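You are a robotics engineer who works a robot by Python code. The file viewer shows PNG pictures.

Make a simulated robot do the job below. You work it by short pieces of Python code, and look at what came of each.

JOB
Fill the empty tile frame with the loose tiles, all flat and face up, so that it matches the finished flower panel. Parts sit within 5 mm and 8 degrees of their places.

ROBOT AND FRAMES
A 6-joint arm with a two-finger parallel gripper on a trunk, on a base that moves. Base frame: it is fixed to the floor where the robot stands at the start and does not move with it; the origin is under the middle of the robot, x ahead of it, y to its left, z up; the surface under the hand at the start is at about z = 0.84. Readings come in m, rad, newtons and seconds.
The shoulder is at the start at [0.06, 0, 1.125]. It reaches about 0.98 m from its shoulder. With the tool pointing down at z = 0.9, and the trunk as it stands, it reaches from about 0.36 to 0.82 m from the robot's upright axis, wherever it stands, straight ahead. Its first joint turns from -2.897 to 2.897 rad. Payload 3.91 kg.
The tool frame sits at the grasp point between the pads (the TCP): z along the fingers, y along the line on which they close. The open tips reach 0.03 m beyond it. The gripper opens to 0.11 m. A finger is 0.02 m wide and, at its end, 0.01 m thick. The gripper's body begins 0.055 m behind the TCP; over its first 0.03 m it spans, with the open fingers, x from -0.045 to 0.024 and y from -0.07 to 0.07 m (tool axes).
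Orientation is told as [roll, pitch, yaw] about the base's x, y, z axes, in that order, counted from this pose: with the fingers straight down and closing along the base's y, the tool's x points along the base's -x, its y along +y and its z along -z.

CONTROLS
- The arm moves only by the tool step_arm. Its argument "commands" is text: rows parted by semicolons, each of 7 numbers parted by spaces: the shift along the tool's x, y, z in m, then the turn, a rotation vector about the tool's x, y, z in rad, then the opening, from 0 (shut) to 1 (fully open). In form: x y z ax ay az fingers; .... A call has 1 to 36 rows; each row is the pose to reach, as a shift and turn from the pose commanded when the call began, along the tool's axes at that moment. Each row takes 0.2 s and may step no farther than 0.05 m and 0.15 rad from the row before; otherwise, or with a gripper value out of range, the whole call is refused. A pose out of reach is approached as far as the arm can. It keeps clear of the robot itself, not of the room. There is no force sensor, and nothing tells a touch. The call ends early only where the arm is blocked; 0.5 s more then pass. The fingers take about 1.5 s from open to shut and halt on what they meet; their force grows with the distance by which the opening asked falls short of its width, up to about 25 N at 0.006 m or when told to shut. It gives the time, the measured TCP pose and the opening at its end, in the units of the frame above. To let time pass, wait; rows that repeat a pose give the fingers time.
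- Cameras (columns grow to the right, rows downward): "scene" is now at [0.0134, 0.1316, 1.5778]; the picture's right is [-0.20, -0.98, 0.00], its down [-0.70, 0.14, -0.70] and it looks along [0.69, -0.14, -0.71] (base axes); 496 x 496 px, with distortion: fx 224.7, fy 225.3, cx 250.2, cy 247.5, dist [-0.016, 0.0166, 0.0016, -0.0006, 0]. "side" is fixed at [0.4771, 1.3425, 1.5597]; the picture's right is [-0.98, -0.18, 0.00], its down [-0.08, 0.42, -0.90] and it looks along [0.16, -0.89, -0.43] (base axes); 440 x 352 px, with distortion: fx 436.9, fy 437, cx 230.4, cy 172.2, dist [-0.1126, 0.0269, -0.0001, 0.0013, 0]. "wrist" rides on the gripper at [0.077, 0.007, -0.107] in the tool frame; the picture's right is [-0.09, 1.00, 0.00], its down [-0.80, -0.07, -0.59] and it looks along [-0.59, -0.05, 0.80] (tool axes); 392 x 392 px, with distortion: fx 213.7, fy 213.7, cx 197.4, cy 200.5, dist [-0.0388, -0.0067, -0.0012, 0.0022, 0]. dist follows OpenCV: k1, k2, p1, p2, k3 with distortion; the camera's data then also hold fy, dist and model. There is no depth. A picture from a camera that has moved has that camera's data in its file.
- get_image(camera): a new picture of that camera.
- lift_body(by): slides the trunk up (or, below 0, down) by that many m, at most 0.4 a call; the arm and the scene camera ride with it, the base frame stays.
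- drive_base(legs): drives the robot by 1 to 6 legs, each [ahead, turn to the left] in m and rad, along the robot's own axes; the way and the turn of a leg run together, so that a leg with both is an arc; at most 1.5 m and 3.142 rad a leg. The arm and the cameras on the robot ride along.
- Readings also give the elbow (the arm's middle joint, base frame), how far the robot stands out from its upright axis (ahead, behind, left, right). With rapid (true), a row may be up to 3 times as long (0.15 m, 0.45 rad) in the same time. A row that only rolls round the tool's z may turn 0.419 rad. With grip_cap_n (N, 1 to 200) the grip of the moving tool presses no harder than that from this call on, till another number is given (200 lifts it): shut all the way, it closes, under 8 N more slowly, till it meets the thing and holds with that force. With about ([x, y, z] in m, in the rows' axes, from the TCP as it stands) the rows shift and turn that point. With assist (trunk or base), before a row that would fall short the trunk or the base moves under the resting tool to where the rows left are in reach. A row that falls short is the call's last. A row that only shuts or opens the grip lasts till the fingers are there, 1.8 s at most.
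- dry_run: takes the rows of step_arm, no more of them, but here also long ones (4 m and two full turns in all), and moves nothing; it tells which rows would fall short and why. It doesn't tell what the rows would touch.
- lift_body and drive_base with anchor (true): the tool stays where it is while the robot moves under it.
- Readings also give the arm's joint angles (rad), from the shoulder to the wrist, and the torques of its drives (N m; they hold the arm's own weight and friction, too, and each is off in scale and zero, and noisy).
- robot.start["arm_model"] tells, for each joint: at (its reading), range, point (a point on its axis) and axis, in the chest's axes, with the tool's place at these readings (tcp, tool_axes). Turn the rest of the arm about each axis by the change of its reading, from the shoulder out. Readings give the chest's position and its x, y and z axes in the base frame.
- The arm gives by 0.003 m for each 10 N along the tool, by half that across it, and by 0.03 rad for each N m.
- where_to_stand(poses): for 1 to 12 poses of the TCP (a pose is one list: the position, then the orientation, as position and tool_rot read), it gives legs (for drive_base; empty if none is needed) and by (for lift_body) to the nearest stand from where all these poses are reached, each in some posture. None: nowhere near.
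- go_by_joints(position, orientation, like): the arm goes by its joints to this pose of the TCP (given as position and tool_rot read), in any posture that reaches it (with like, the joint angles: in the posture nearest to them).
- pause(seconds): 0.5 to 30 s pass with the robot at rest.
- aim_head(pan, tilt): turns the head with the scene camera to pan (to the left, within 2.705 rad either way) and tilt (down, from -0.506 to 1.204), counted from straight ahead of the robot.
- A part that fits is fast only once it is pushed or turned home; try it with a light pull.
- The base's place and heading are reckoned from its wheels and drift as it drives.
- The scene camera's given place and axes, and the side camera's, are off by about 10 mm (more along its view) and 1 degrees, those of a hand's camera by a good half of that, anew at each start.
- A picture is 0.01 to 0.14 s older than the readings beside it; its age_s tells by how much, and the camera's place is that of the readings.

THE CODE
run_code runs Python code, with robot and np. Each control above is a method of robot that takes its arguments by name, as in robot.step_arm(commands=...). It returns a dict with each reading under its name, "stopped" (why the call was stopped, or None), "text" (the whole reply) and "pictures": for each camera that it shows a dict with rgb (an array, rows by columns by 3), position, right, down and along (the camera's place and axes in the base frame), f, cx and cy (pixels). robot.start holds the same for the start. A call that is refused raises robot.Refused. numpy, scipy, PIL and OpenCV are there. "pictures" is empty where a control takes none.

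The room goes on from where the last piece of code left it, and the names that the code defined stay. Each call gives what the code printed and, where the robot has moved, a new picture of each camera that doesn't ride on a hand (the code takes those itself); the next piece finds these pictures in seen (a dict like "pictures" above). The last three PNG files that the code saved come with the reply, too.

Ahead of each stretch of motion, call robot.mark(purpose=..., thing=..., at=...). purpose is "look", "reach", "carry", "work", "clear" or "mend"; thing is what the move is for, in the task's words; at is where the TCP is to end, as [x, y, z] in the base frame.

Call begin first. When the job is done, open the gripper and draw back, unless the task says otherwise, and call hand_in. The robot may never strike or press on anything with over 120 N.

Request:
begin()

```text
The code runs in /workdir/runs/start0.
clock: 0.0
position: [0.3407, -0.2411, 1.1865]
tool_rot: [0.0, 0.001, -0.001]
width: 0.1097
joint angles: [0.712, -0.037, 0.0, 2.079, 0.0, 1.098, -0.712]
joint torques: [-0.49, -9.39, -0.43, -7.95, 0.02, 0.03, 0.09]
elbow: [0.0776, -0.0137, 1.531]
trunk travel left (down, up): [-0.55, 0.06]
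robot x, y, heading: [-0.0003, -0.0011, 0.002]
stands out: [0.397, 0.26, 0.263, 0.312]
chest position: [0.0001, -0.0012, 1.1266]
chest axes: [[1.0, 0.0001, 0.0], [-0.0001, 1.0, 0.0], [0.0, 0.0, 1.0]]
head pan, tilt: [-0.202, 0.791]
at 0 s; pictures: scene, side
```

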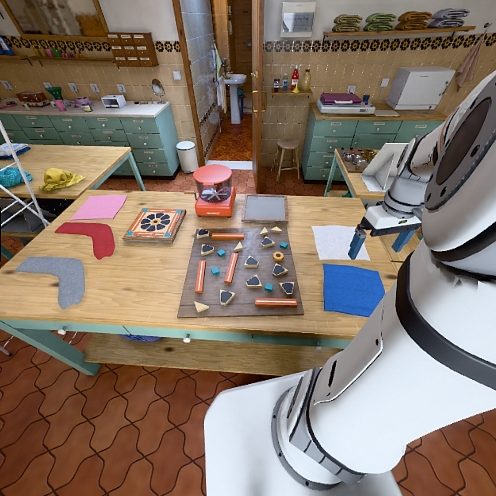

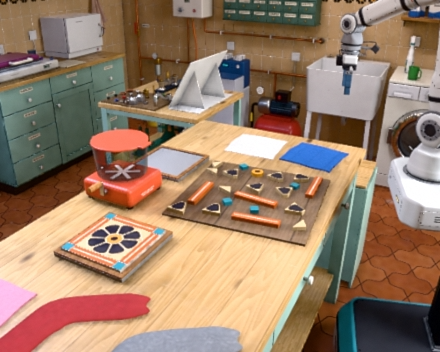

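```python
from PIL import Image
import cv2
print(robot.start.keys())
for k,v in robot.start.items():
    if k not in('pictures',): print(k, v)
P=robot.start['pictures']
for k,v in P.items(): print(k,{a:b for a,b in v.items() if a!='rgb'})
def save(img,name,box=None,s=1):
    im=Image.fromarray(img)
    if box: im=im.crop(box)
    im=im.resize((int(im.width*s),int(im.height*s)),Image.BICUBIC)
    im.save(name)
save(P['scene']['rgb'],'a.png',(110,180,330,330),5)
save(P['side']['rgb'],'b.png',(40,130,350,300),4)
w=robot.get_image(camera='wrist')
print(w.keys())
w0=w['pictures']['wrist']
print({a:b for a,b in w0.items() if a!='rgb'})
save(w0['rgb'],'c.png',None,2.5)
```

```text
dict_keys(['stopped', 'text', 'clock', 'position', 'tool_rot', 'width', 'joint angles', 'joint torques', 'elbow', 'trunk travel left (down, up)', 'robot x, y, heading', 'stands out', 'chest position', 'chest axes', 'head pan, tilt', 'pictures', 'arm_model'])
stopped None
text clock: 0.0
position: [0.3407, -0.2411, 1.1865]
tool_rot: [0.0, 0.001, -0.001]
width: 0.1097
joint angles: [0.712, -0.037, 0.0, 2.079, 0.0, 1.098, -0.712]
joint torques: [-0.49, -9.39, -0.43, -7.95, 0.02, 0.03, 0.09]
elbow: [0.0776, -0.0137, 1.531]
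trunk travel left (down, up): [-0.55, 0.06]
robot x, y, heading: [-0.0003, -0.0011, 0.002]
stands out: [0.397, 0.26, 0.263, 0.312]
chest position: [0.0001, -0.0012, 1.1266]
chest axes: [[1.0, 0.0001, 0.0], [-0.0001, 1.0, 0.0], [0.0, 0.0, 1.0]]
head pan, tilt: [-0.202, 0.791]
clock 0.0
position [0.3407, -0.2411, 1.1865]
tool_rot [0.0, 0.001, -0.001]
width 0.1097
joint angles [0.712, -0.037, 0.0, 2.079, 0.0, 1.098, -0.712]
joint torques [-0.49, -9.39, -0.43, -7.95, 0.02, 0.03, 0.09]
elbow [0.0776, -0.0137, 1.531]
trunk travel left (down, up) [-0.55, 0.06]
robot x, y, heading [-0.0003, -0.0011, 0.002]
stands out [0.397, 0.26, 0.263, 0.312]
chest position [0.0001, -0.0012, 1.1266]
chest axes [[1.0, 0.0001, 0.0], [-0.0001, 1.0, 0.0], [0.0, 0.0, 1.0]]
head pan, tilt [-0.202, 0.791]
arm_model {'at': [0.7114, -0.03648, 0.0, 2.07939, 0.0, 1.09868, -0.71157], 'range': [[-2.86234, 2.86234], [-1.46608, 2.05949], [0.0, 0.0], [0.03491, 2.56563], [-2.86234, 2.86234], [-2.00713, 2.00713], [-3.00197, 3.00197]], 'point': [[0.06, 0.0, -0.1598], [0.06, 0.0, 0.0002], [0.0567, 0.0028, 0.1201], [0.0775, -0.0152, 0.4013], [0.1704, -0.0952, 0.3811], [0.3401, -0.2415, 0.2667], [0.3401, -0.2416, 0.1967]], 'axis': [[0.0, 0.0, -1.0], [0.653, 0.7574, 0.0], [0.0, 0.0, 0.0], [0.653, 0.7574, 0.0], [0.6745, -0.5815, -0.4548], [0.6529, 0.7574, -0.0001], [0.0, 0.0, -1.0]], 'slides': [False, False, False, False, False, False, False], 'tcp': [0.3401, -0.2416, 0.0617], 'tool_axes': [[-1.0, 0.0, 0.0], [0.0, 1.0, 0.0], [0.0, 0.0, -1.0]]}
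scene {'position': array([0.0134, 0.1316, 1.5778]), 'right': array([-0.2002, -0.9798,  0.    ]), 'down': array([-0.6959,  0.1422, -0.7039]), 'along': array([ 0.6897, -0.1409, -0.7103]), 'f': 224.7, 'cx': 250.2, 'cy': 247.5, 'fy': 225.3, 'dist': array([-0.016 ,  0.0166,  0.0016, -0.0006,  0.    ]), 'model': 'radial', 'age_s': 0.042}
wrist {'position': array([ 0.2629, -0.2345,  1.2924]), 'right': array([8.750e-02, 9.961e-01, 2.000e-04]), 'down': array([ 0.8015, -0.0705,  0.5937]), 'along': array([ 0.5915, -0.0518, -0.8047]), 'f': 213.7, 'cx': 197.4, 'cy': 200.5, 'fy': 213.7, 'dist': array([-0.0388, -0.0067, -0.0012,  0.0022,  0.    ]), 'model': 'radial', 'age_s': 0.019}
side {'position': array([0.4771, 1.3425, 1.5597]), 'right': array([-0.9839, -0.1787,  0.    ]), 'down': array([-0.0768,  0.4226, -0.9031]), 'along': array([ 0.1614, -0.8885, -0.4295]), 'f': 436.9, 'cx': 230.4, 'cy': 172.2, 'fy': 437.0, 'dist': array([-1.126e-01,  2.690e-02, -1.000e-04,  1.300e-03,  0.000e+00]), 'model': 'radial', 'age_s': 0.062}
dict_keys(['stopped', 'text', 'taken', 'pictures'])
{'position': array([ 0.2629, -0.2345,  1.2924]), 'right': array([8.750e-02, 9.961e-01, 2.000e-04]), 'down': array([ 0.8015, -0.0705,  0.5937]), 'along': array([ 0.5915, -0.0518, -0.8047]), 'f': 213.7, 'cx': 197.4, 'cy': 200.5, 'fy': 213.7, 'dist': array([-0.0388, -0.0067, -0.0012,  0.0022,  0.    ]), 'model': 'radial', 'age_s': 0.019}
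at 0 s; pictures: a.png, b.png, c.png
```

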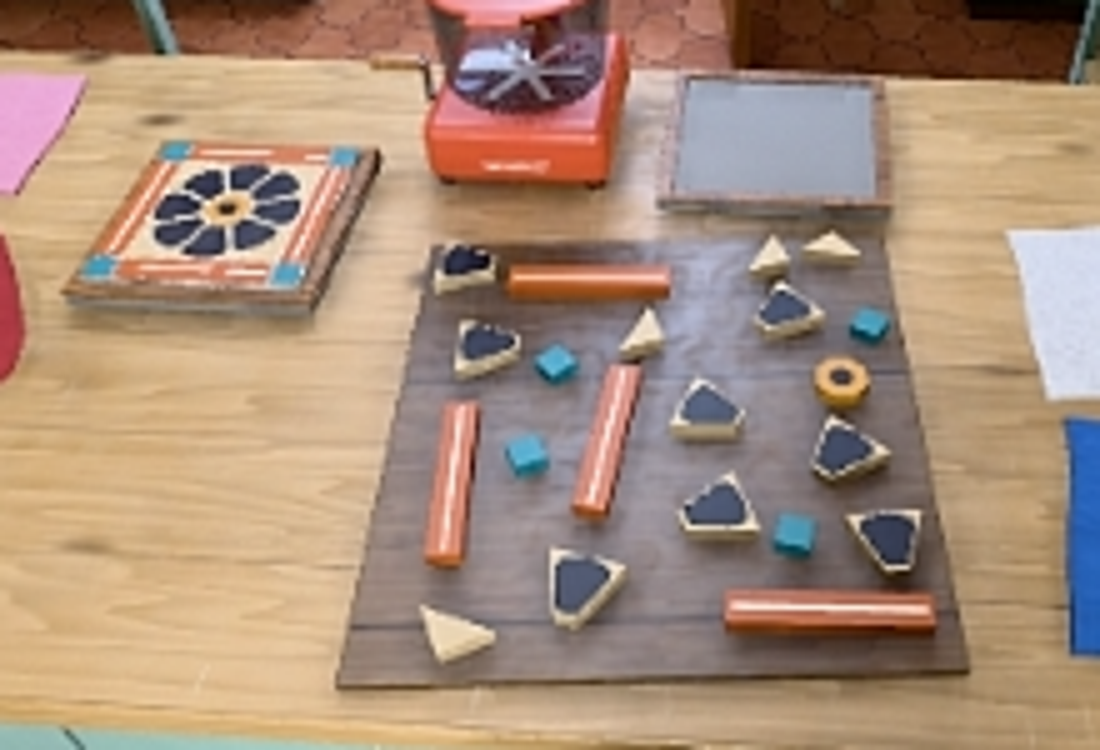

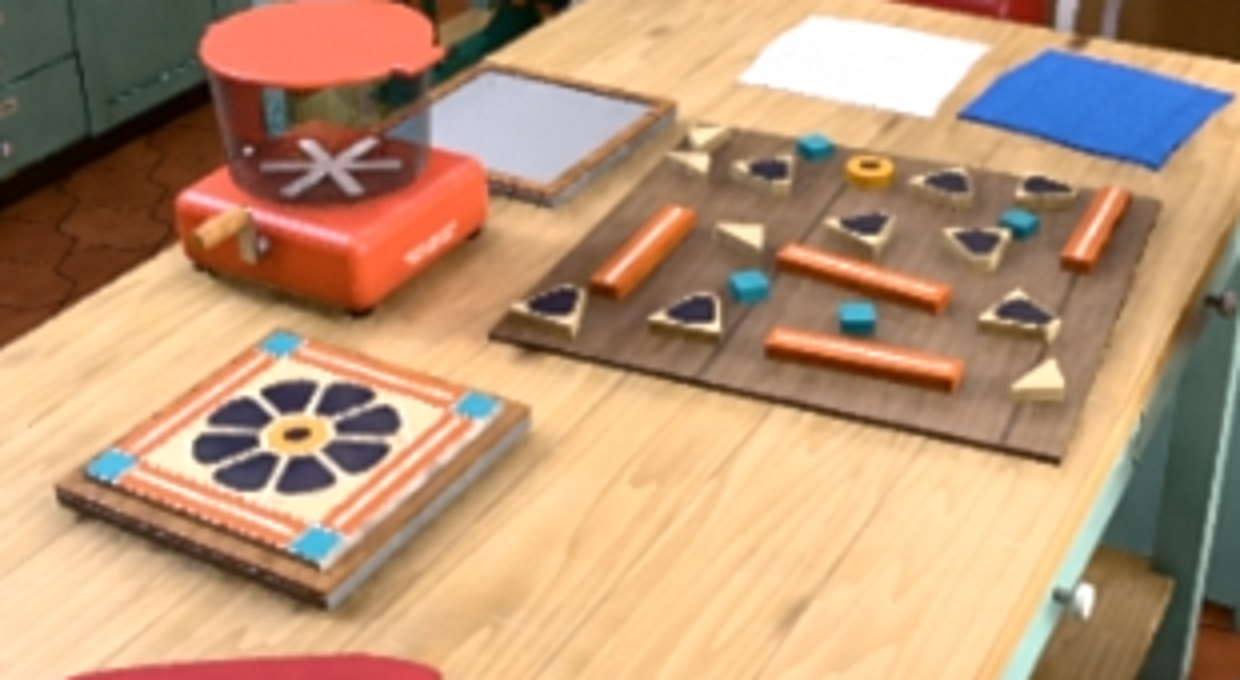

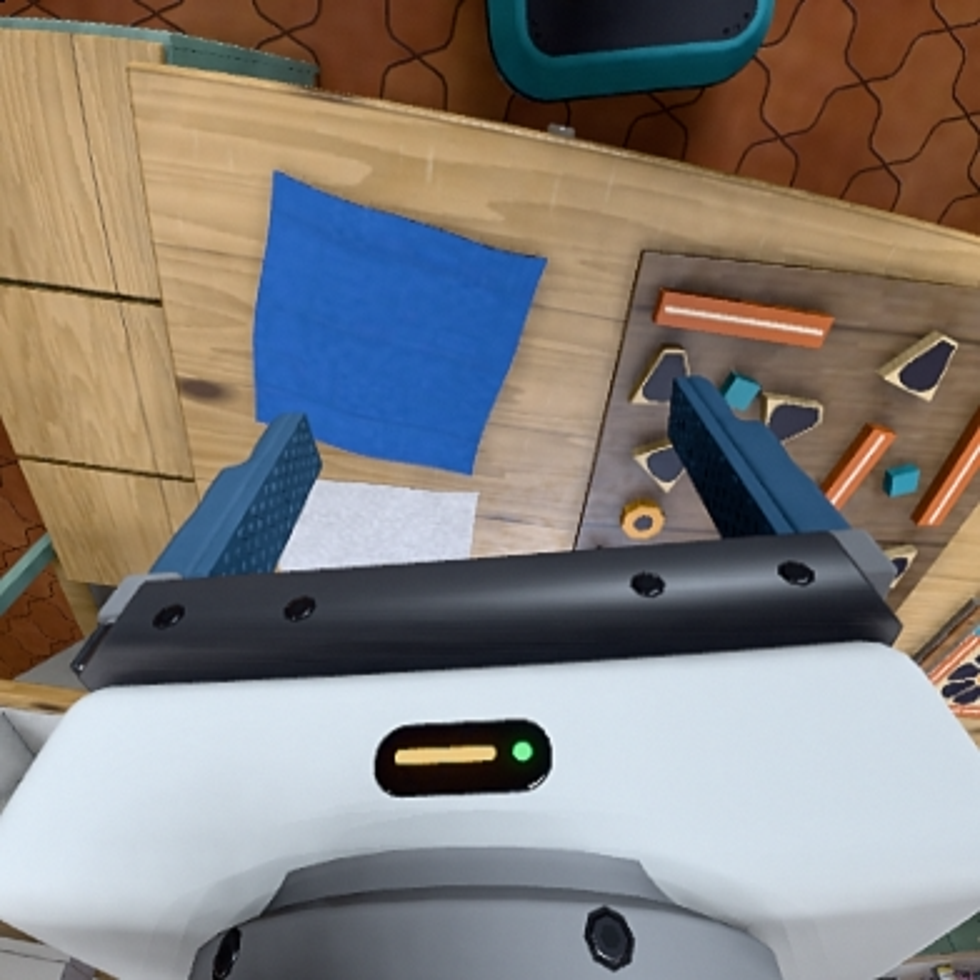

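```python
from scipy.spatial.transform import Rotation as Rot
from scipy.optimize import least_squares
from PIL import ImageDraw
def camR(c): 
    M=np.array([c['right'],c['down'],c['along']],float)
    u,s,vt=np.linalg.svd(M); return u@vt
def Kof(c): return np.array([[c['f'],0,c['cx']],[0,c.get('fy',c['f']),c['cy']],[0,0,1.]])
def proj(c,X):
    X=np.asarray(X,float); sh=X.shape[:-1]
    p=(X.reshape(-1,3)-c['position'])@camR(c).T
    x=p[:,0]/p[:,2]; y=p[:,1]/p[:,2]
    k1,k2,p1,p2,k3=c['dist']; r2=x*x+y*y
    d=1+k1*r2+k2*r2*r2+k3*r2**3
    xd=x*d+2*p1*x*y+p2*(r2+2*x*x); yd=y*d+p1*(r2+2*y*y)+2*p2*x*y
    uv=np.stack([c['f']*xd+c['cx'],c.get('fy',c['f'])*yd+c['cy']],-1)
    uv[(p[:,2]<=0)|(r2>3.5)]=-1000
    return uv.reshape(*sh,2)
def ray(c,uv):
    uv=np.asarray(uv,float).reshape(-1,1,2)
    n=cv2.undistortPointsIter(uv,Kof(c),np.array(c['dist'],float),None,None,(3,50,1e-9)).reshape(-1,2)
    return np.c_[n,np.ones(len(n))]@camR(c)
def back(c,uv,z):
    d=ray(c,uv); t=(z-c['position'][2])/d[:,2]
    return c['position']+d*t[:,None]
def tri(cs,uvs):
    A=np.zeros((3,3));b=np.zeros(3)
    for c,uv in zip(cs,uvs):
        d=ray(c,uv)[0]; d/=np.linalg.norm(d); M=np.eye(3)-np.outer(d,d); A+=M;b+=M@c['position']
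    X=np.linalg.solve(A,b); return X,[np.round(proj(c,X)-uv,1) for c,uv in zip(cs,uvs)]
def ortho(c,x0,x1,y0,y1,z,res=0.0005):
    # picture: up = +x, left = +y
    xs=np.arange(x1,x0,-res); ys=np.arange(y1,y0,-res)
    X,Y=np.meshgrid(xs,ys,indexing='ij')
    uv=proj(c,np.stack([X,Y,np.full_like(X,z)],-1)).astype(np.float32)
    return cv2.remap(c['rgb'],uv[...,0],uv[...,1],cv2.INTER_CUBIC)
def grid(img,x0,x1,y0,y1,res,step=0.05):
    im=Image.fromarray(img); d=ImageDraw.Draw(im)
    for x in np.arange(np.ceil(x0/step)*step,x1,step):
        r=(x1-x)/res; d.line([(0,r),(12,r)],fill=(0,255,0)); d.text((14,r-5),f'{x:.2f}',fill=(0,255,0))
        for y in np.arange(np.ceil(y0/step)*step,y1,step):
            cc=(y1-y)/res; d.line([(cc-3,r),(cc+3,r)],fill=(0,255,0)); d.line([(cc,r-3),(cc,r+3)],fill=(0,255,0))
    for y in np.arange(np.ceil(y0/step)*step,y1,step):
        cc=(y1-y)/res; d.text((cc-10,2),f'{y:.2f}',fill=(0,255,0))
    return im
S0=P['scene']; D0=P['side']
def sa(u,v): return np.array([110+(u+.5)/5-.5,180+(v+.5)/5-.5])
def sb(u,v): return np.array([40+(u+.5)/4-.5,130+(v+.5)/4-.5])
def sc(u,v): return np.array([(u+.5)/2.5-.5,(v+.5)/2.5-.5])
for nm,a,b in [('board FL',(432,244),(490,333)),('board NL',(336,684),(1060,457)),('board NR',(968,668),(1162,200)),('centre',(842,376),(869,164)),('panel c',(228,206),(298,433)),('panel sq',(288,272),(477,403)),('panel sq',(98,265),(316,541)),('panel sq',(176,150),(112,464)),('panel sq',(344,156),(282,342)),('frame NL',(660,200),(556,195)),('frame NR',(890,205),(676,102)),('frame FR',(886,75),(485,62))]:
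    print(nm,*tri([S0,D0],[sa(*a),sb(*b)]))
print(tri([S0,D0,w0],[sa(842,376),sb(869,164),sc(644,522)]))
print(tri([S0,D0,w0],[sa(968,668),sb(1162,200),sc(641,251)]))
B=(0.3,1.0,-0.3,0.55)
grid(ortho(S0,*B,0.855,0.0007),*B,0.0007).save('a.png')
grid(ortho(D0,*B,0.855,0.0007),*B,0.0007).save('b.png')
```

```text
board FL [0.89700185 0.22382485 0.85831944] [array([ 0. , -0.3]), array([0.2, 0.3])]
board NL [0.44769321 0.30566125 0.84920143] [array([ 0.5, -2. ]), array([2. , 1.5])]
board NR [ 0.36896908 -0.13507345  0.84459314] [array([ 0.1, -1. ]), array([0.8, 0.6])]
centre [ 0.64096672 -0.11996035  0.8655643 ] [array([ 0.1, -0.6]), array([0.5, 0.6])]
panel c [0.96997703 0.41757839 0.88194539] [array([ 0. , -0.5]), array([0.5, 0.8])]
panel sq [0.86088956 0.35432544 0.8792149 ] [array([ 0.1, -0.7]), array([0.7, 0.9])]
panel sq [0.90732566 0.52995475 0.88115713] [array([ 0.1, -1. ]), array([1.1, 1.5])]
panel sq [1.07821856 0.4798124  0.8830029 ] [array([ 0. , -0.6]), array([0.6, 0.9])]
panel sq [1.03188894 0.30625902 0.88209833] [array([ 0. , -0.5]), array([0.5, 0.7])]
frame NL [ 0.91078686 -0.00712856  0.86566108] [array([ 0. , -0.2]), array([0.2, 0.3])]
frame NR [ 0.85253466 -0.23288539  0.86698264] [array([-0. ,  0.1]), array([-0. , -0.1])]
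frame FR [ 1.07809159 -0.30214987  0.868877  ] [array([-0. ,  0.4]), array([-0.2, -0.5])]
(array([ 0.63318017, -0.11411836,  0.86520743]), [array([-0.7,  0.9]), array([2.3, 1.5]), array([-1.5,  5.3])])
(array([ 0.36521239, -0.13110495,  0.84748572]), [array([-0.5, -0.3]), array([1.9, 0.5]), array([-1.2,  3.2])])
at 0 s; pictures: a.png, b.png
```

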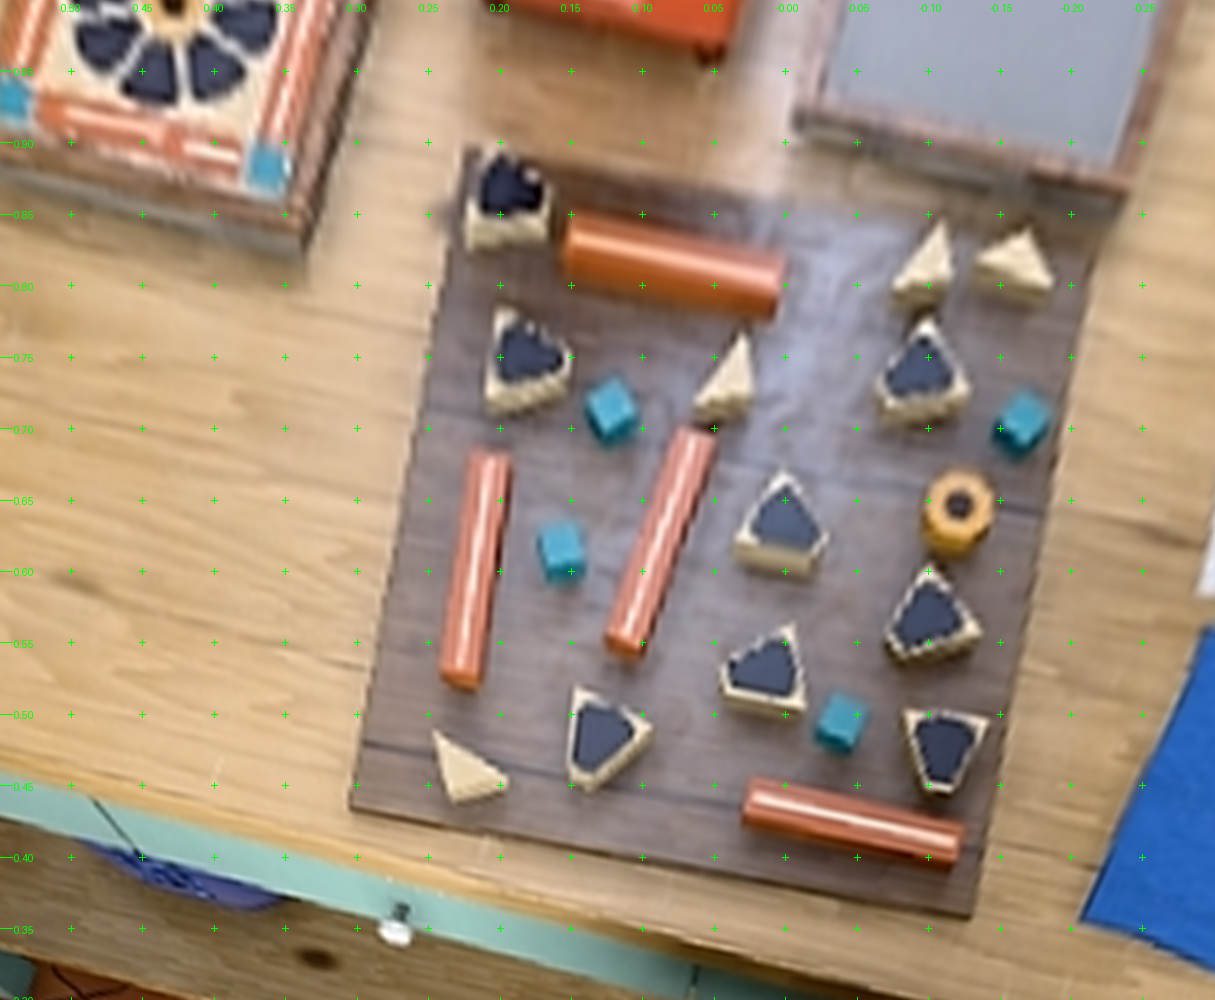

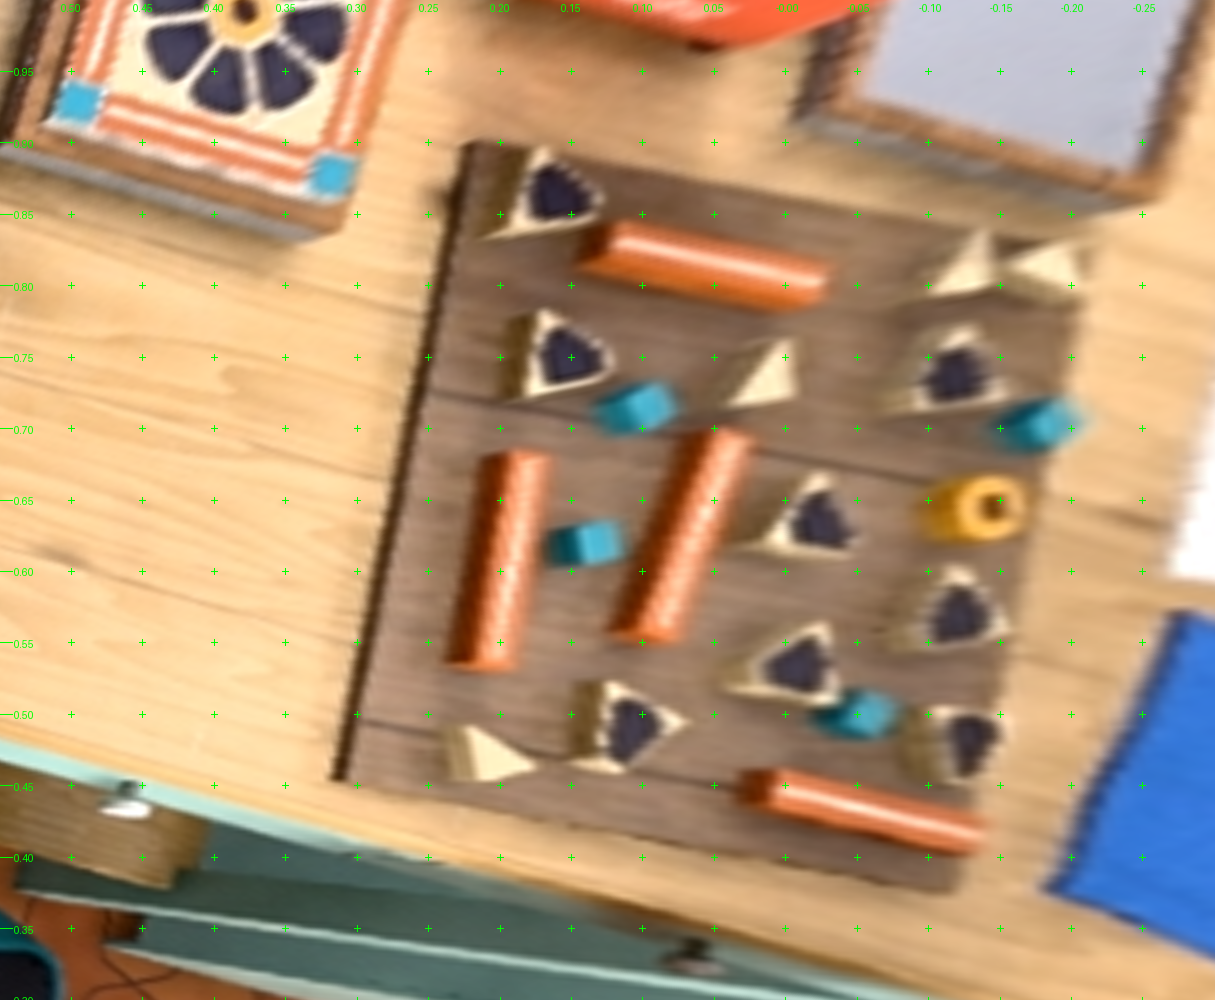

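```python
B=(0.1,1.5,-0.9,0.9)
grid(ortho(S0,*B,0.84,0.0016),*B,0.0016,0.1).save('a.png')
save(D0['rgb'],'b.png',None,3)
save(S0['rgb'],'c.png',None,2.4)
for z in (0.2,0.25,0.3,0.35): print(z,back(w0,[sc(630,98),sc(540,98),sc(720,85),sc(490,20),sc(772,10)],z).round(3).tolist())
print('edge',back(w0,[sc(130,65),sc(560,125),sc(900,205)],0.84).round(3))
print(robot.where_to_stand(poses=[[1.08,-0.1,0.9,0,0,0],[1.05,-0.27,0.9,0,0,0],[0.87,0.19,0.88,0,0,0]]))
print(robot.where_to_stand(poses=[[1.08,-0.1,0.9,0,0,0],[1.05,-0.27,0.9,0,0,0],[0.87,0.19,0.88,0,0,0],[0.43,-0.05,0.88,0,0,0],[0.46,0.22,0.88,0,0,0]]))
```

```text
0.2 [[0.256, -0.009, 0.2], [0.245, -0.158, 0.2], [0.249, 0.139, 0.2], [0.135, -0.231, 0.2], [0.153, 0.209, 0.2]]
0.25 [[0.257, -0.019, 0.25], [0.245, -0.161, 0.25], [0.249, 0.122, 0.25], [0.141, -0.231, 0.25], [0.158, 0.189, 0.25]]
0.3 [[0.257, -0.03, 0.3], [0.246, -0.165, 0.3], [0.25, 0.105, 0.3], [0.147, -0.232, 0.3], [0.163, 0.169, 0.3]]
0.35 [[0.257, -0.04, 0.35], [0.247, -0.168, 0.35], [0.25, 0.088, 0.35], [0.152, -0.232, 0.35], [0.168, 0.148, 0.35]]
edge [[ 0.205 -0.48   0.84 ]
 [ 0.272 -0.189  0.84 ]
 [ 0.341  0.071  0.84 ]]
{'stopped': None, 'text': 'legs: None\nby: None', 'legs': None, 'by': None, 'pictures': {}}
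{'stopped': None, 'text': 'legs: None\nby: None', 'legs': None, 'by': None, 'pictures': {}}
at 0 s; pictures: scene, side, a.png, b.png, c.png
```

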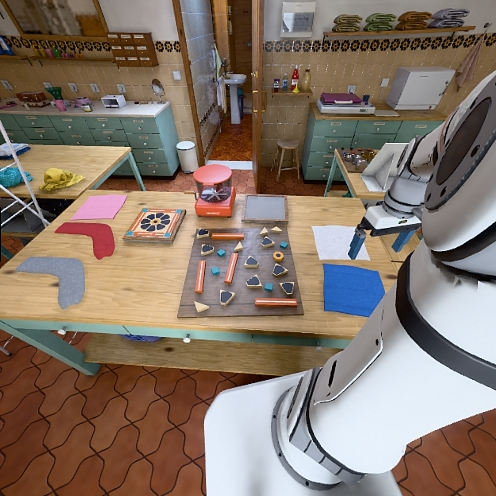

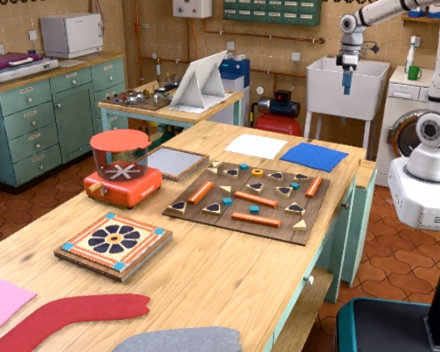

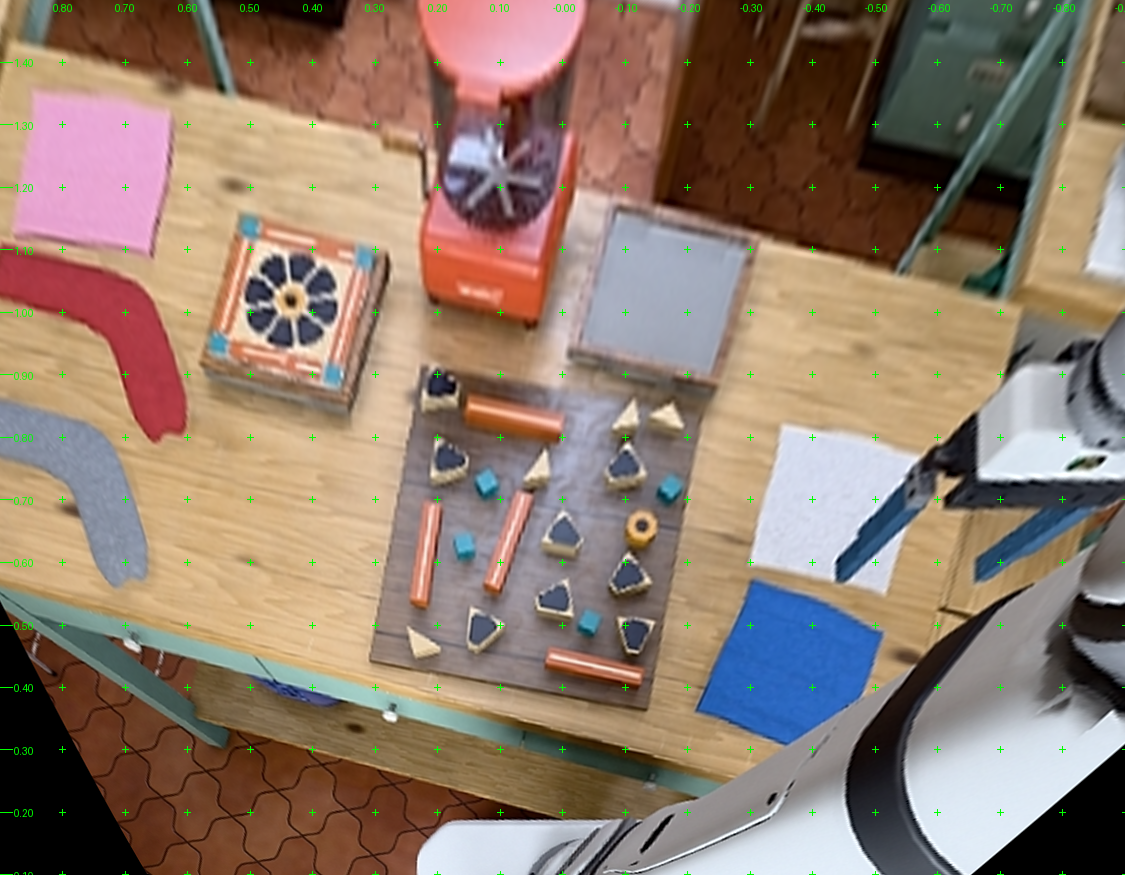

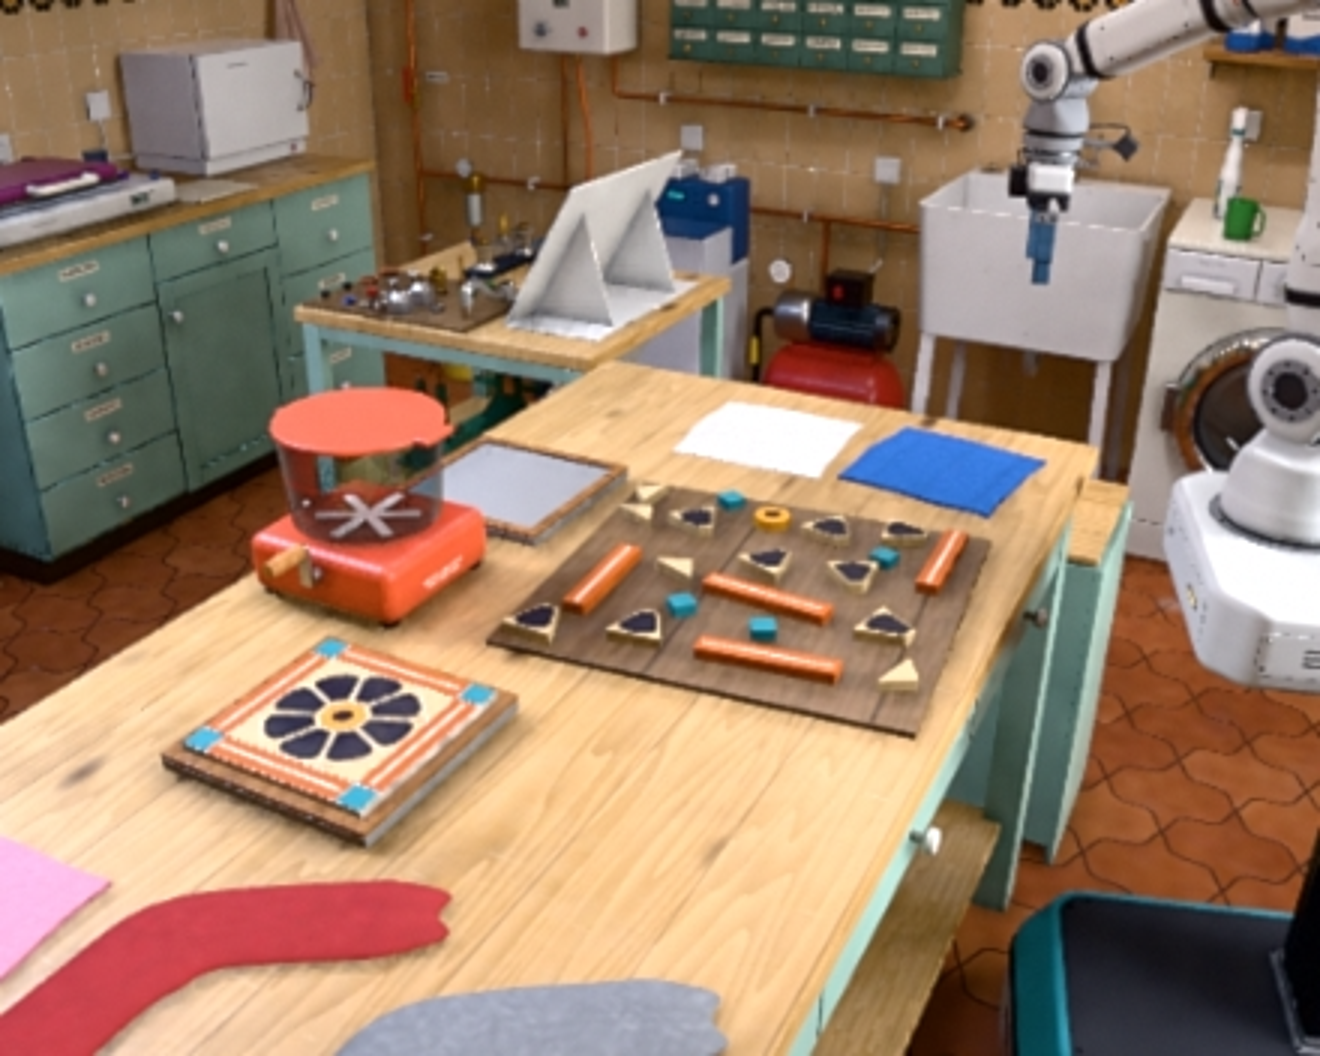

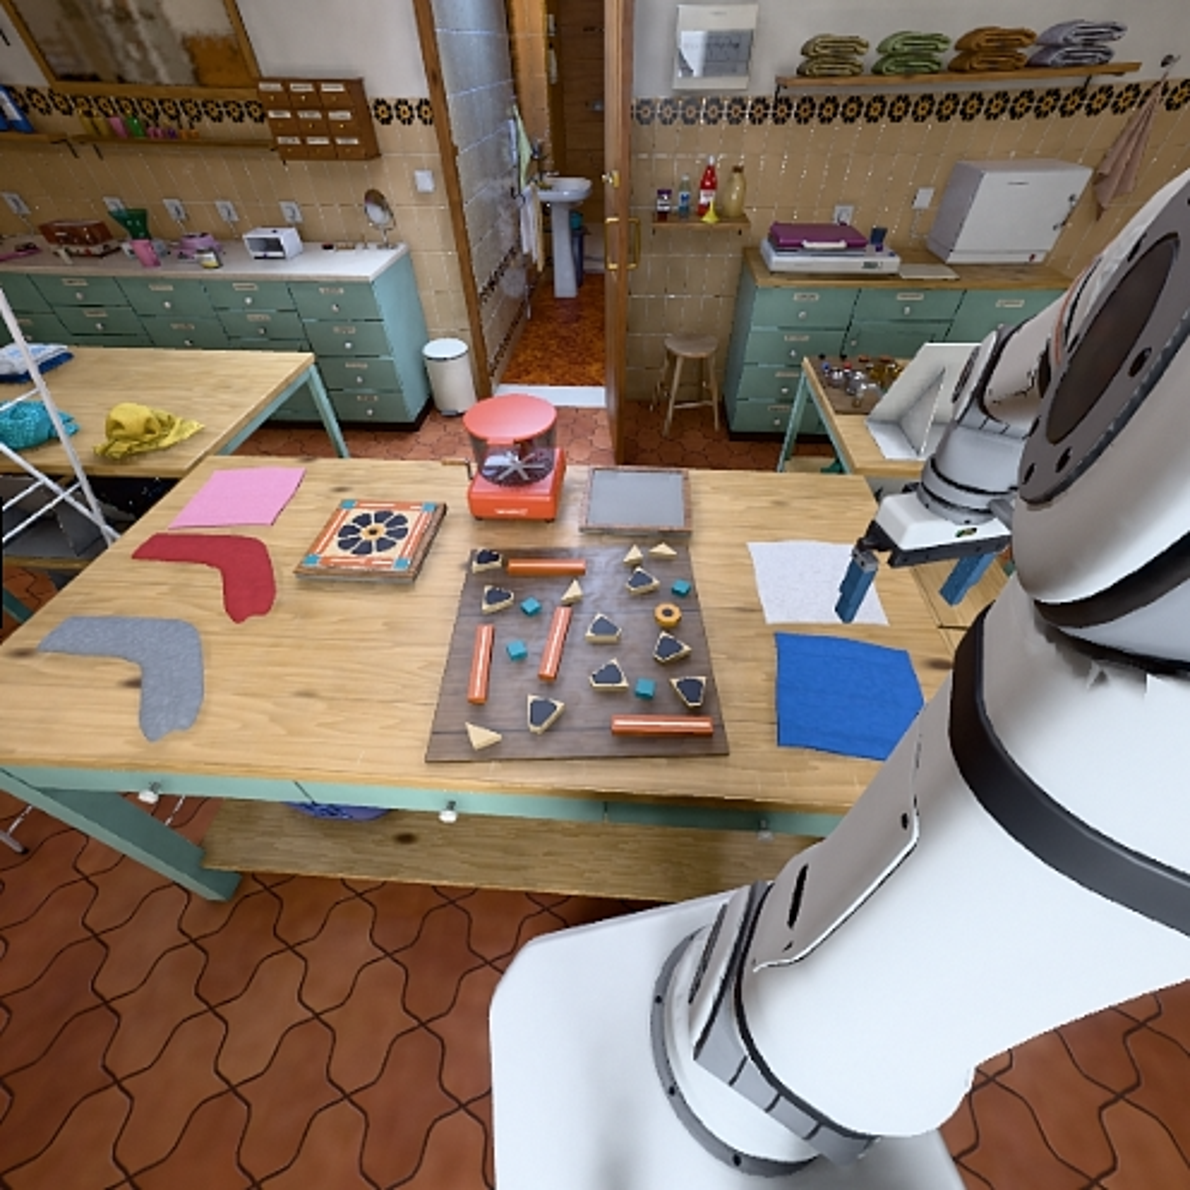

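```python
def wts(poses):
    try:
        r=robot.where_to_stand(poses=poses); return r['legs'],r['by']
    except robot.Refused as e: return str(e)
for p in [(0.99,-0.15),(1.08,-0.1),(1.04,-0.27),(0.93,-0.04),(0.88,-0.21),(0.87,0.19),(0.81,0.08),(0.81,-0.16),(0.74,0.18),(0.64,-0.12),(0.6,0.22),(0.46,0.22),(0.43,-0.05)]:
    print(p,[ (t,wts([[p[0],p[1],0.89,0,t,0]])) for t in (0,-0.3,-0.6,-0.9)])
def sd(u,v): return np.array([(u+.5)/3-.5,(v+.5)/3-.5])
def se(u,v): return np.array([(u+.5)/2.4-.5,(v+.5)/2.4-.5])
```

```text
(0.99, -0.15) [(0, (None, None)), (-0.3, (None, None)), (-0.6, (None, None)), (-0.9, ([[0.075, 0.0], [0.0, -0.262]], -0.1))]
(1.08, -0.1) [(0, (None, None)), (-0.3, (None, None)), (-0.6, (None, None)), (-0.9, (None, None))]
(1.04, -0.27) [(0, (None, None)), (-0.3, (None, None)), (-0.6, (None, None)), (-0.9, (None, None))]
(0.93, -0.04) [(0, (None, None)), (-0.3, ([[0.0, 0.983], [0.2704, 0.0], [0.0, -1.244]], 0.0)), (-0.6, ([[0.0, 0.983], [0.2704, 0.0], [0.0, -1.244]], 0.0)), (-0.9, ([[0.075, 0.0], [0.0, -0.262]], -0.1))]
(0.88, -0.21) [(0, (None, None)), (-0.3, ([[0.075, 0.0], [0.0, -0.262]], 0.0)), (-0.6, ([[0.075, 0.0], [0.0, -0.262]], 0.0)), (-0.9, ([[0.075, 0.0], [0.0, -0.262]], -0.1))]
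(0.87, 0.19) [(0, ([[0.0, 0.983], [0.2704, 0.0], [0.0, -1.244]], 0.0)), (-0.3, ([[0.0, 0.983], [0.2704, 0.0], [0.0, -1.244]], 0.0)), (-0.6, ([[0.0, 1.107], [0.1677, 0.0], [0.0, -1.107]], 0.0)), (-0.9, ([[0.0, 1.107], [0.1677, 0.0], [0.0, -1.107]], 0.0))]
(0.81, 0.08) [(0, ([[0.0, 0.983], [0.2704, 0.0], [0.0, -1.244]], 0.0)), (-0.3, ([[0.0, 1.107], [0.1677, 0.0], [0.0, -1.107]], 0.0)), (-0.6, ([[0.0, 1.107], [0.1677, 0.0], [0.0, -1.107]], 0.0)), (-0.9, ([], 0.0))]
(0.81, -0.16) [(0, ([[0.075, 0.0], [0.0, -0.262]], 0.0)), (-0.3, ([[0.075, 0.0], [0.0, -0.262]], 0.0)), (-0.6, ([[0.075, 0.0], [0.0, -0.262]], 0.0)), (-0.9, ([], 0.0))]
(0.74, 0.18) [(0, ([[0.0, 1.107], [0.1677, 0.0], [0.0, -1.107]], 0.0)), (-0.3, ([[0.0, -1.571], [-0.075, 0.0], [0.0, 1.571]], 0.0)), (-0.6, ([], 0.0)), (-0.9, ([], 0.0))]
(0.64, -0.12) [(0, ([], 0.0)), (-0.3, ([], 0.0)), (-0.6, ([], 0.0)), (-0.9, ([], 0.0))]
(0.6, 0.22) [(0, ([], 0.0)), (-0.3, ([], 0.0)), (-0.6, ([], 0.0)), (-0.9, ([], 0.0))]
(0.46, 0.22) [(0, ([], 0.0)), (-0.3, ([], 0.0)), (-0.6, ([], 0.0)), (-0.9, ([], 0.0))]
(0.43, -0.05) [(0, ([], 0.0)), (-0.3, ([], 0.0)), (-0.6, ([[-0.075, 0.0]], 0.0)), (-0.9, ([[-0.075, 0.0]], 0.0))]
at 0 s; pictures: scene, side
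```

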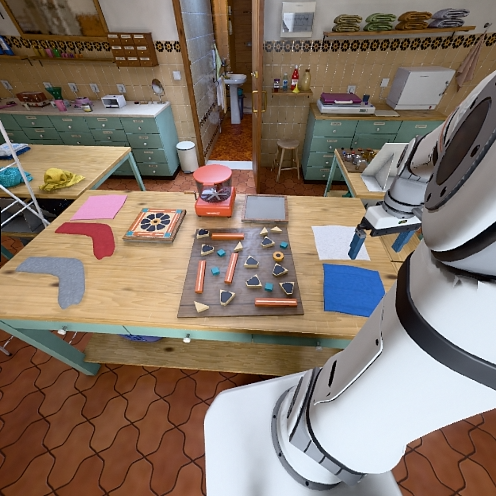

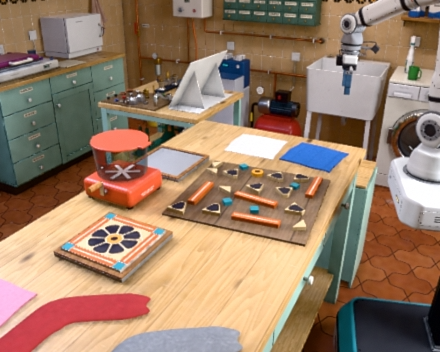

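```python
for nm,a,b in [('T2 far-left corner',(805,360),(297,310)),('T2 near-left',(862,476),(588,365)),('T1 far right',(866,478),(603,363)),('knob',(448,815),(932,840)),('knob2',(765,830),(1040,616))]:
    print(nm,*tri([S0,D0],[se(*a),sd(*b)]))
robot.mark(purpose='look',thing='way round the table to the tile frame',at=[0.3407,-0.2411,1.1865])
r=robot.aim_head(pan=1.15,tilt=0.7)
print(r['text'])
S1=robot.get_image(camera='scene')['pictures']['scene']
save(S1['rgb'],'a.png',None,2.4)
```

```text
T2 far-left corner [ 1.65827643 -0.90022846  0.85386593] [array([-0. ,  0.3]), array([-0.1, -0.3])]
T2 near-left [ 1.04210998 -0.7614655   0.81773574] [array([ 0.1, -0.6]), array([0.3, 0.7])]
T1 far right [ 1.0133917  -0.75101187  0.82871169] [array([ 0. , -0.3]), array([0.1, 0.3])]
knob [0.41997569 0.29815257 0.71890367] [array([ 0.5, -2.1]), array([2.2, 1.4])]
knob2 [ 0.29248643 -0.1900849   0.7144468 ] [array([ 0. , -0.8]), array([0.6, 0.4])]
clock: 1.9
position: [0.3407, -0.2412, 1.1865]
tool_rot: [0.0, 0.001, -0.001]
width: 0.1097
joint angles: [0.712, -0.037, 0.0, 2.079, 0.0, 1.098, -0.712]
joint torques: [-0.51, -9.46, -0.5, -7.62, 0.1, 0.09, 0.04]
elbow: [0.0776, -0.0137, 1.531]
trunk travel left (down, up): [-0.55, 0.06]
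robot x, y, heading: [-0.0003, -0.0011, 0.002]
stands out: [0.397, 0.26, 0.279, 0.312]
chest position: [0.0001, -0.0012, 1.1266]
chest axes: [[1.0, 0.0, 0.0], [0.0, 1.0, 0.0], [0.0, 0.0, 1.0]]
head pan, tilt: [1.152, 0.702]
at 2 s; pictures: scene, side, a.png
```

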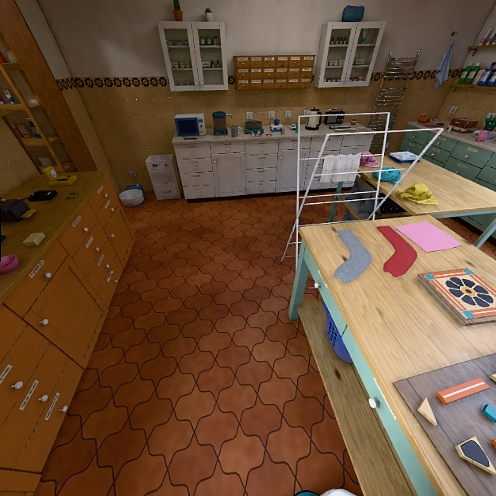

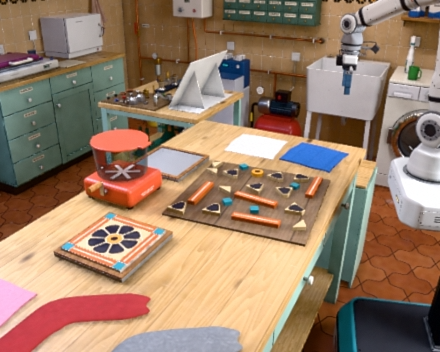

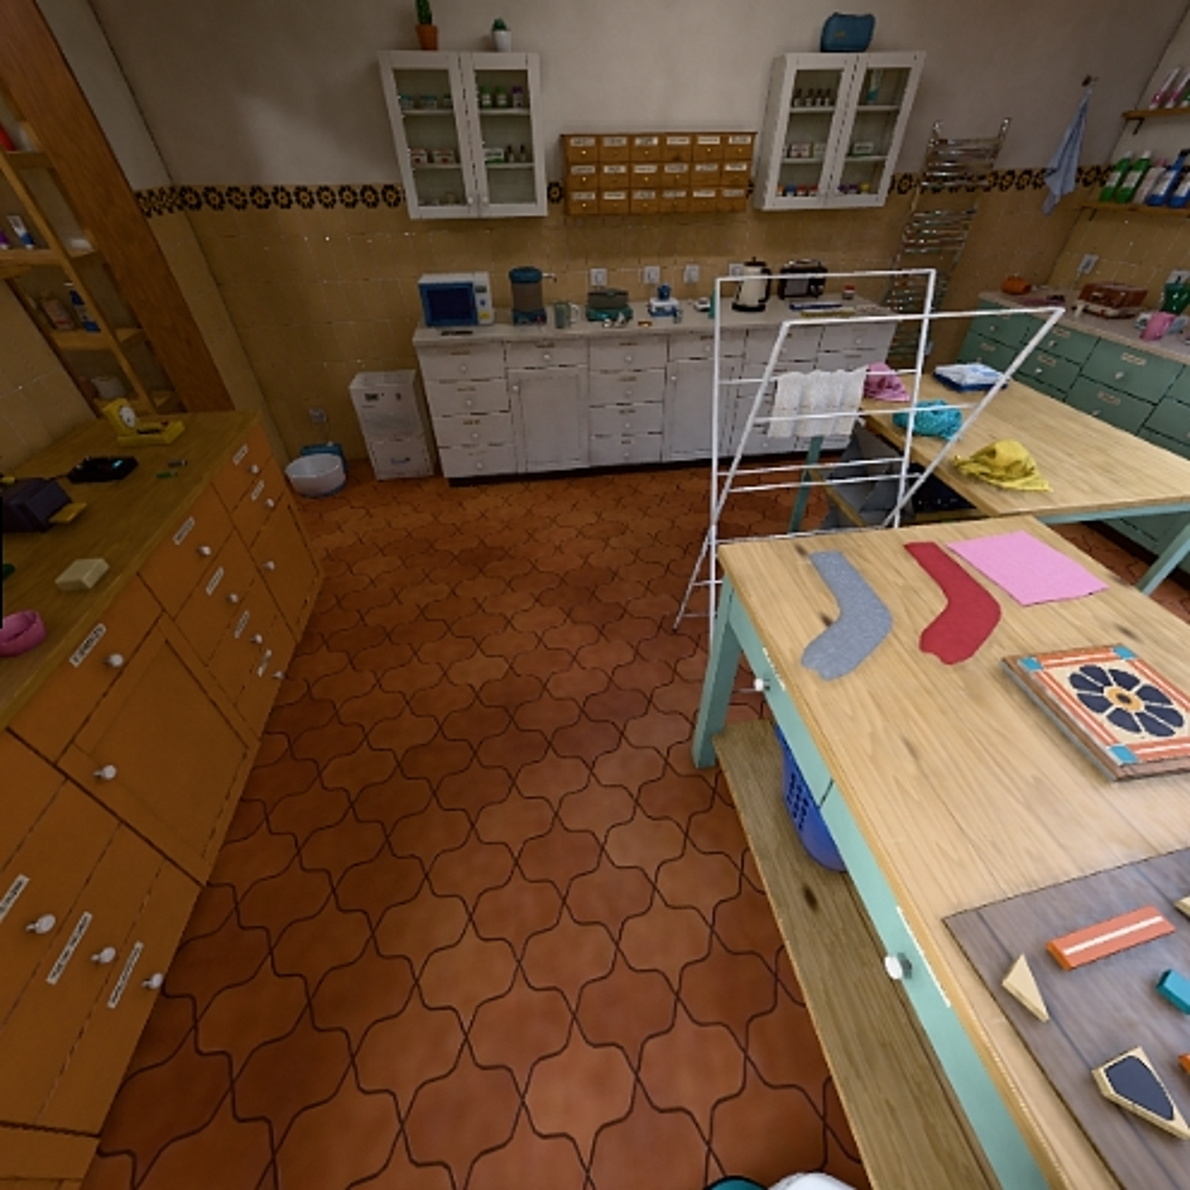

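```python
TH=np.radians(-14.5)
RT=np.array([[np.cos(TH),-np.sin(TH),0],[np.sin(TH),np.cos(TH),0],[0,0,1]]) # table->base
def tcam(c):
    d=dict(c)
    for k in('position','right','down','along'): d[k]=RT.T@np.asarray(c[k])
    return d
B=(-1.5,3.5,-3,4)
ims=[]
for nm,c in(('a',S0),('b',S1),('c',D0)):
    grid(ortho(tcam(c),*B,0.0,0.006),*B,0.006,0.5).save(nm+'.png')
print('S1 z=.84',back(tcam(S1),[se(722,545),se(1030,517),se(868,412),se(1000,378),se(1010,515),se(1190,497),se(1060,1190)],0.84).round(2))
print('S1 floor',back(tcam(S1),[se(705,768),se(677,627),se(793,540),se(450,485),se(715,465),se(325,570),se(100,1140),se(1140,590)],0.0).round(2))
print('S0 z=.84',back(tcam(S0),[se(313,353),se(185,472),se(212,457),se(866,478),se(805,360)],0.84).round(2))
print('S0 floor',back(tcam(S0),[se(410,428),se(455,415),se(485,405),se(620,460),se(668,435),se(720,430),se(735,440),se(225,900)],0.0).round(2))
print('D z=.84',back(tcam(D0),[sd(297,310),sd(588,365),sd(727,282),sd(470,242),sd(1098,447)],0.84).round(2))
print('D floor',back(tcam(D0),[sd(45,580),sd(1050,860),sd(995,908),sd(1130,555),sd(1280,575)],0.0).round(2))
```

```text
S1 z=.84 [[0.37 1.23 0.84]
 [1.2  1.22 0.84]
 [1.17 1.94 0.84]
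 [1.91 2.19 0.84]
 [1.16 1.24 0.84]
 [1.7  1.24 0.84]
 [0.33 0.19 0.84]]
S1 floor [[ 0.41  1.14  0.  ]
 [ 0.5   1.81  0.  ]
 [ 1.27  2.34  0.  ]
 [-0.51  3.23  0.  ]
 [ 1.14  3.22  0.  ]
 [-1.07  2.48  0.  ]
 [-1.09  0.54  0.  ]
 [ 2.68  1.7   0.  ]]
S0 z=.84 [[ 1.84  1.23  0.84]
 [ 1.09  1.23  0.84]
 [ 1.16  1.2   0.84]
 [ 1.15 -0.46  0.84]
 [ 1.87 -0.47  0.84]]
S0 floor [[ 2.88  1.42  0.  ]
 [ 3.05  1.19  0.  ]
 [ 3.19  1.03  0.  ]
 [ 2.58  0.16  0.  ]
 [ 2.87 -0.11  0.  ]
 [ 2.95 -0.42  0.  ]
 [ 2.84 -0.5   0.  ]
 [ 0.36  1.15  0.  ]]
D z=.84 [[ 1.86 -0.49  0.84]
 [ 1.17 -0.43  0.84]
 [ 1.17 -1.01  0.84]
 [ 1.86 -1.09  0.84]
 [ 0.32 -0.42  0.84]]
D floor [[ 2.86 -0.51  0.  ]
 [ 0.31 -0.52  0.  ]
 [ 0.37 -0.36  0.  ]
 [ 0.35 -1.83  0.  ]
 [-0.02 -1.88  0.  ]]
at 2 s; pictures: a.png, b.png, c.png
```

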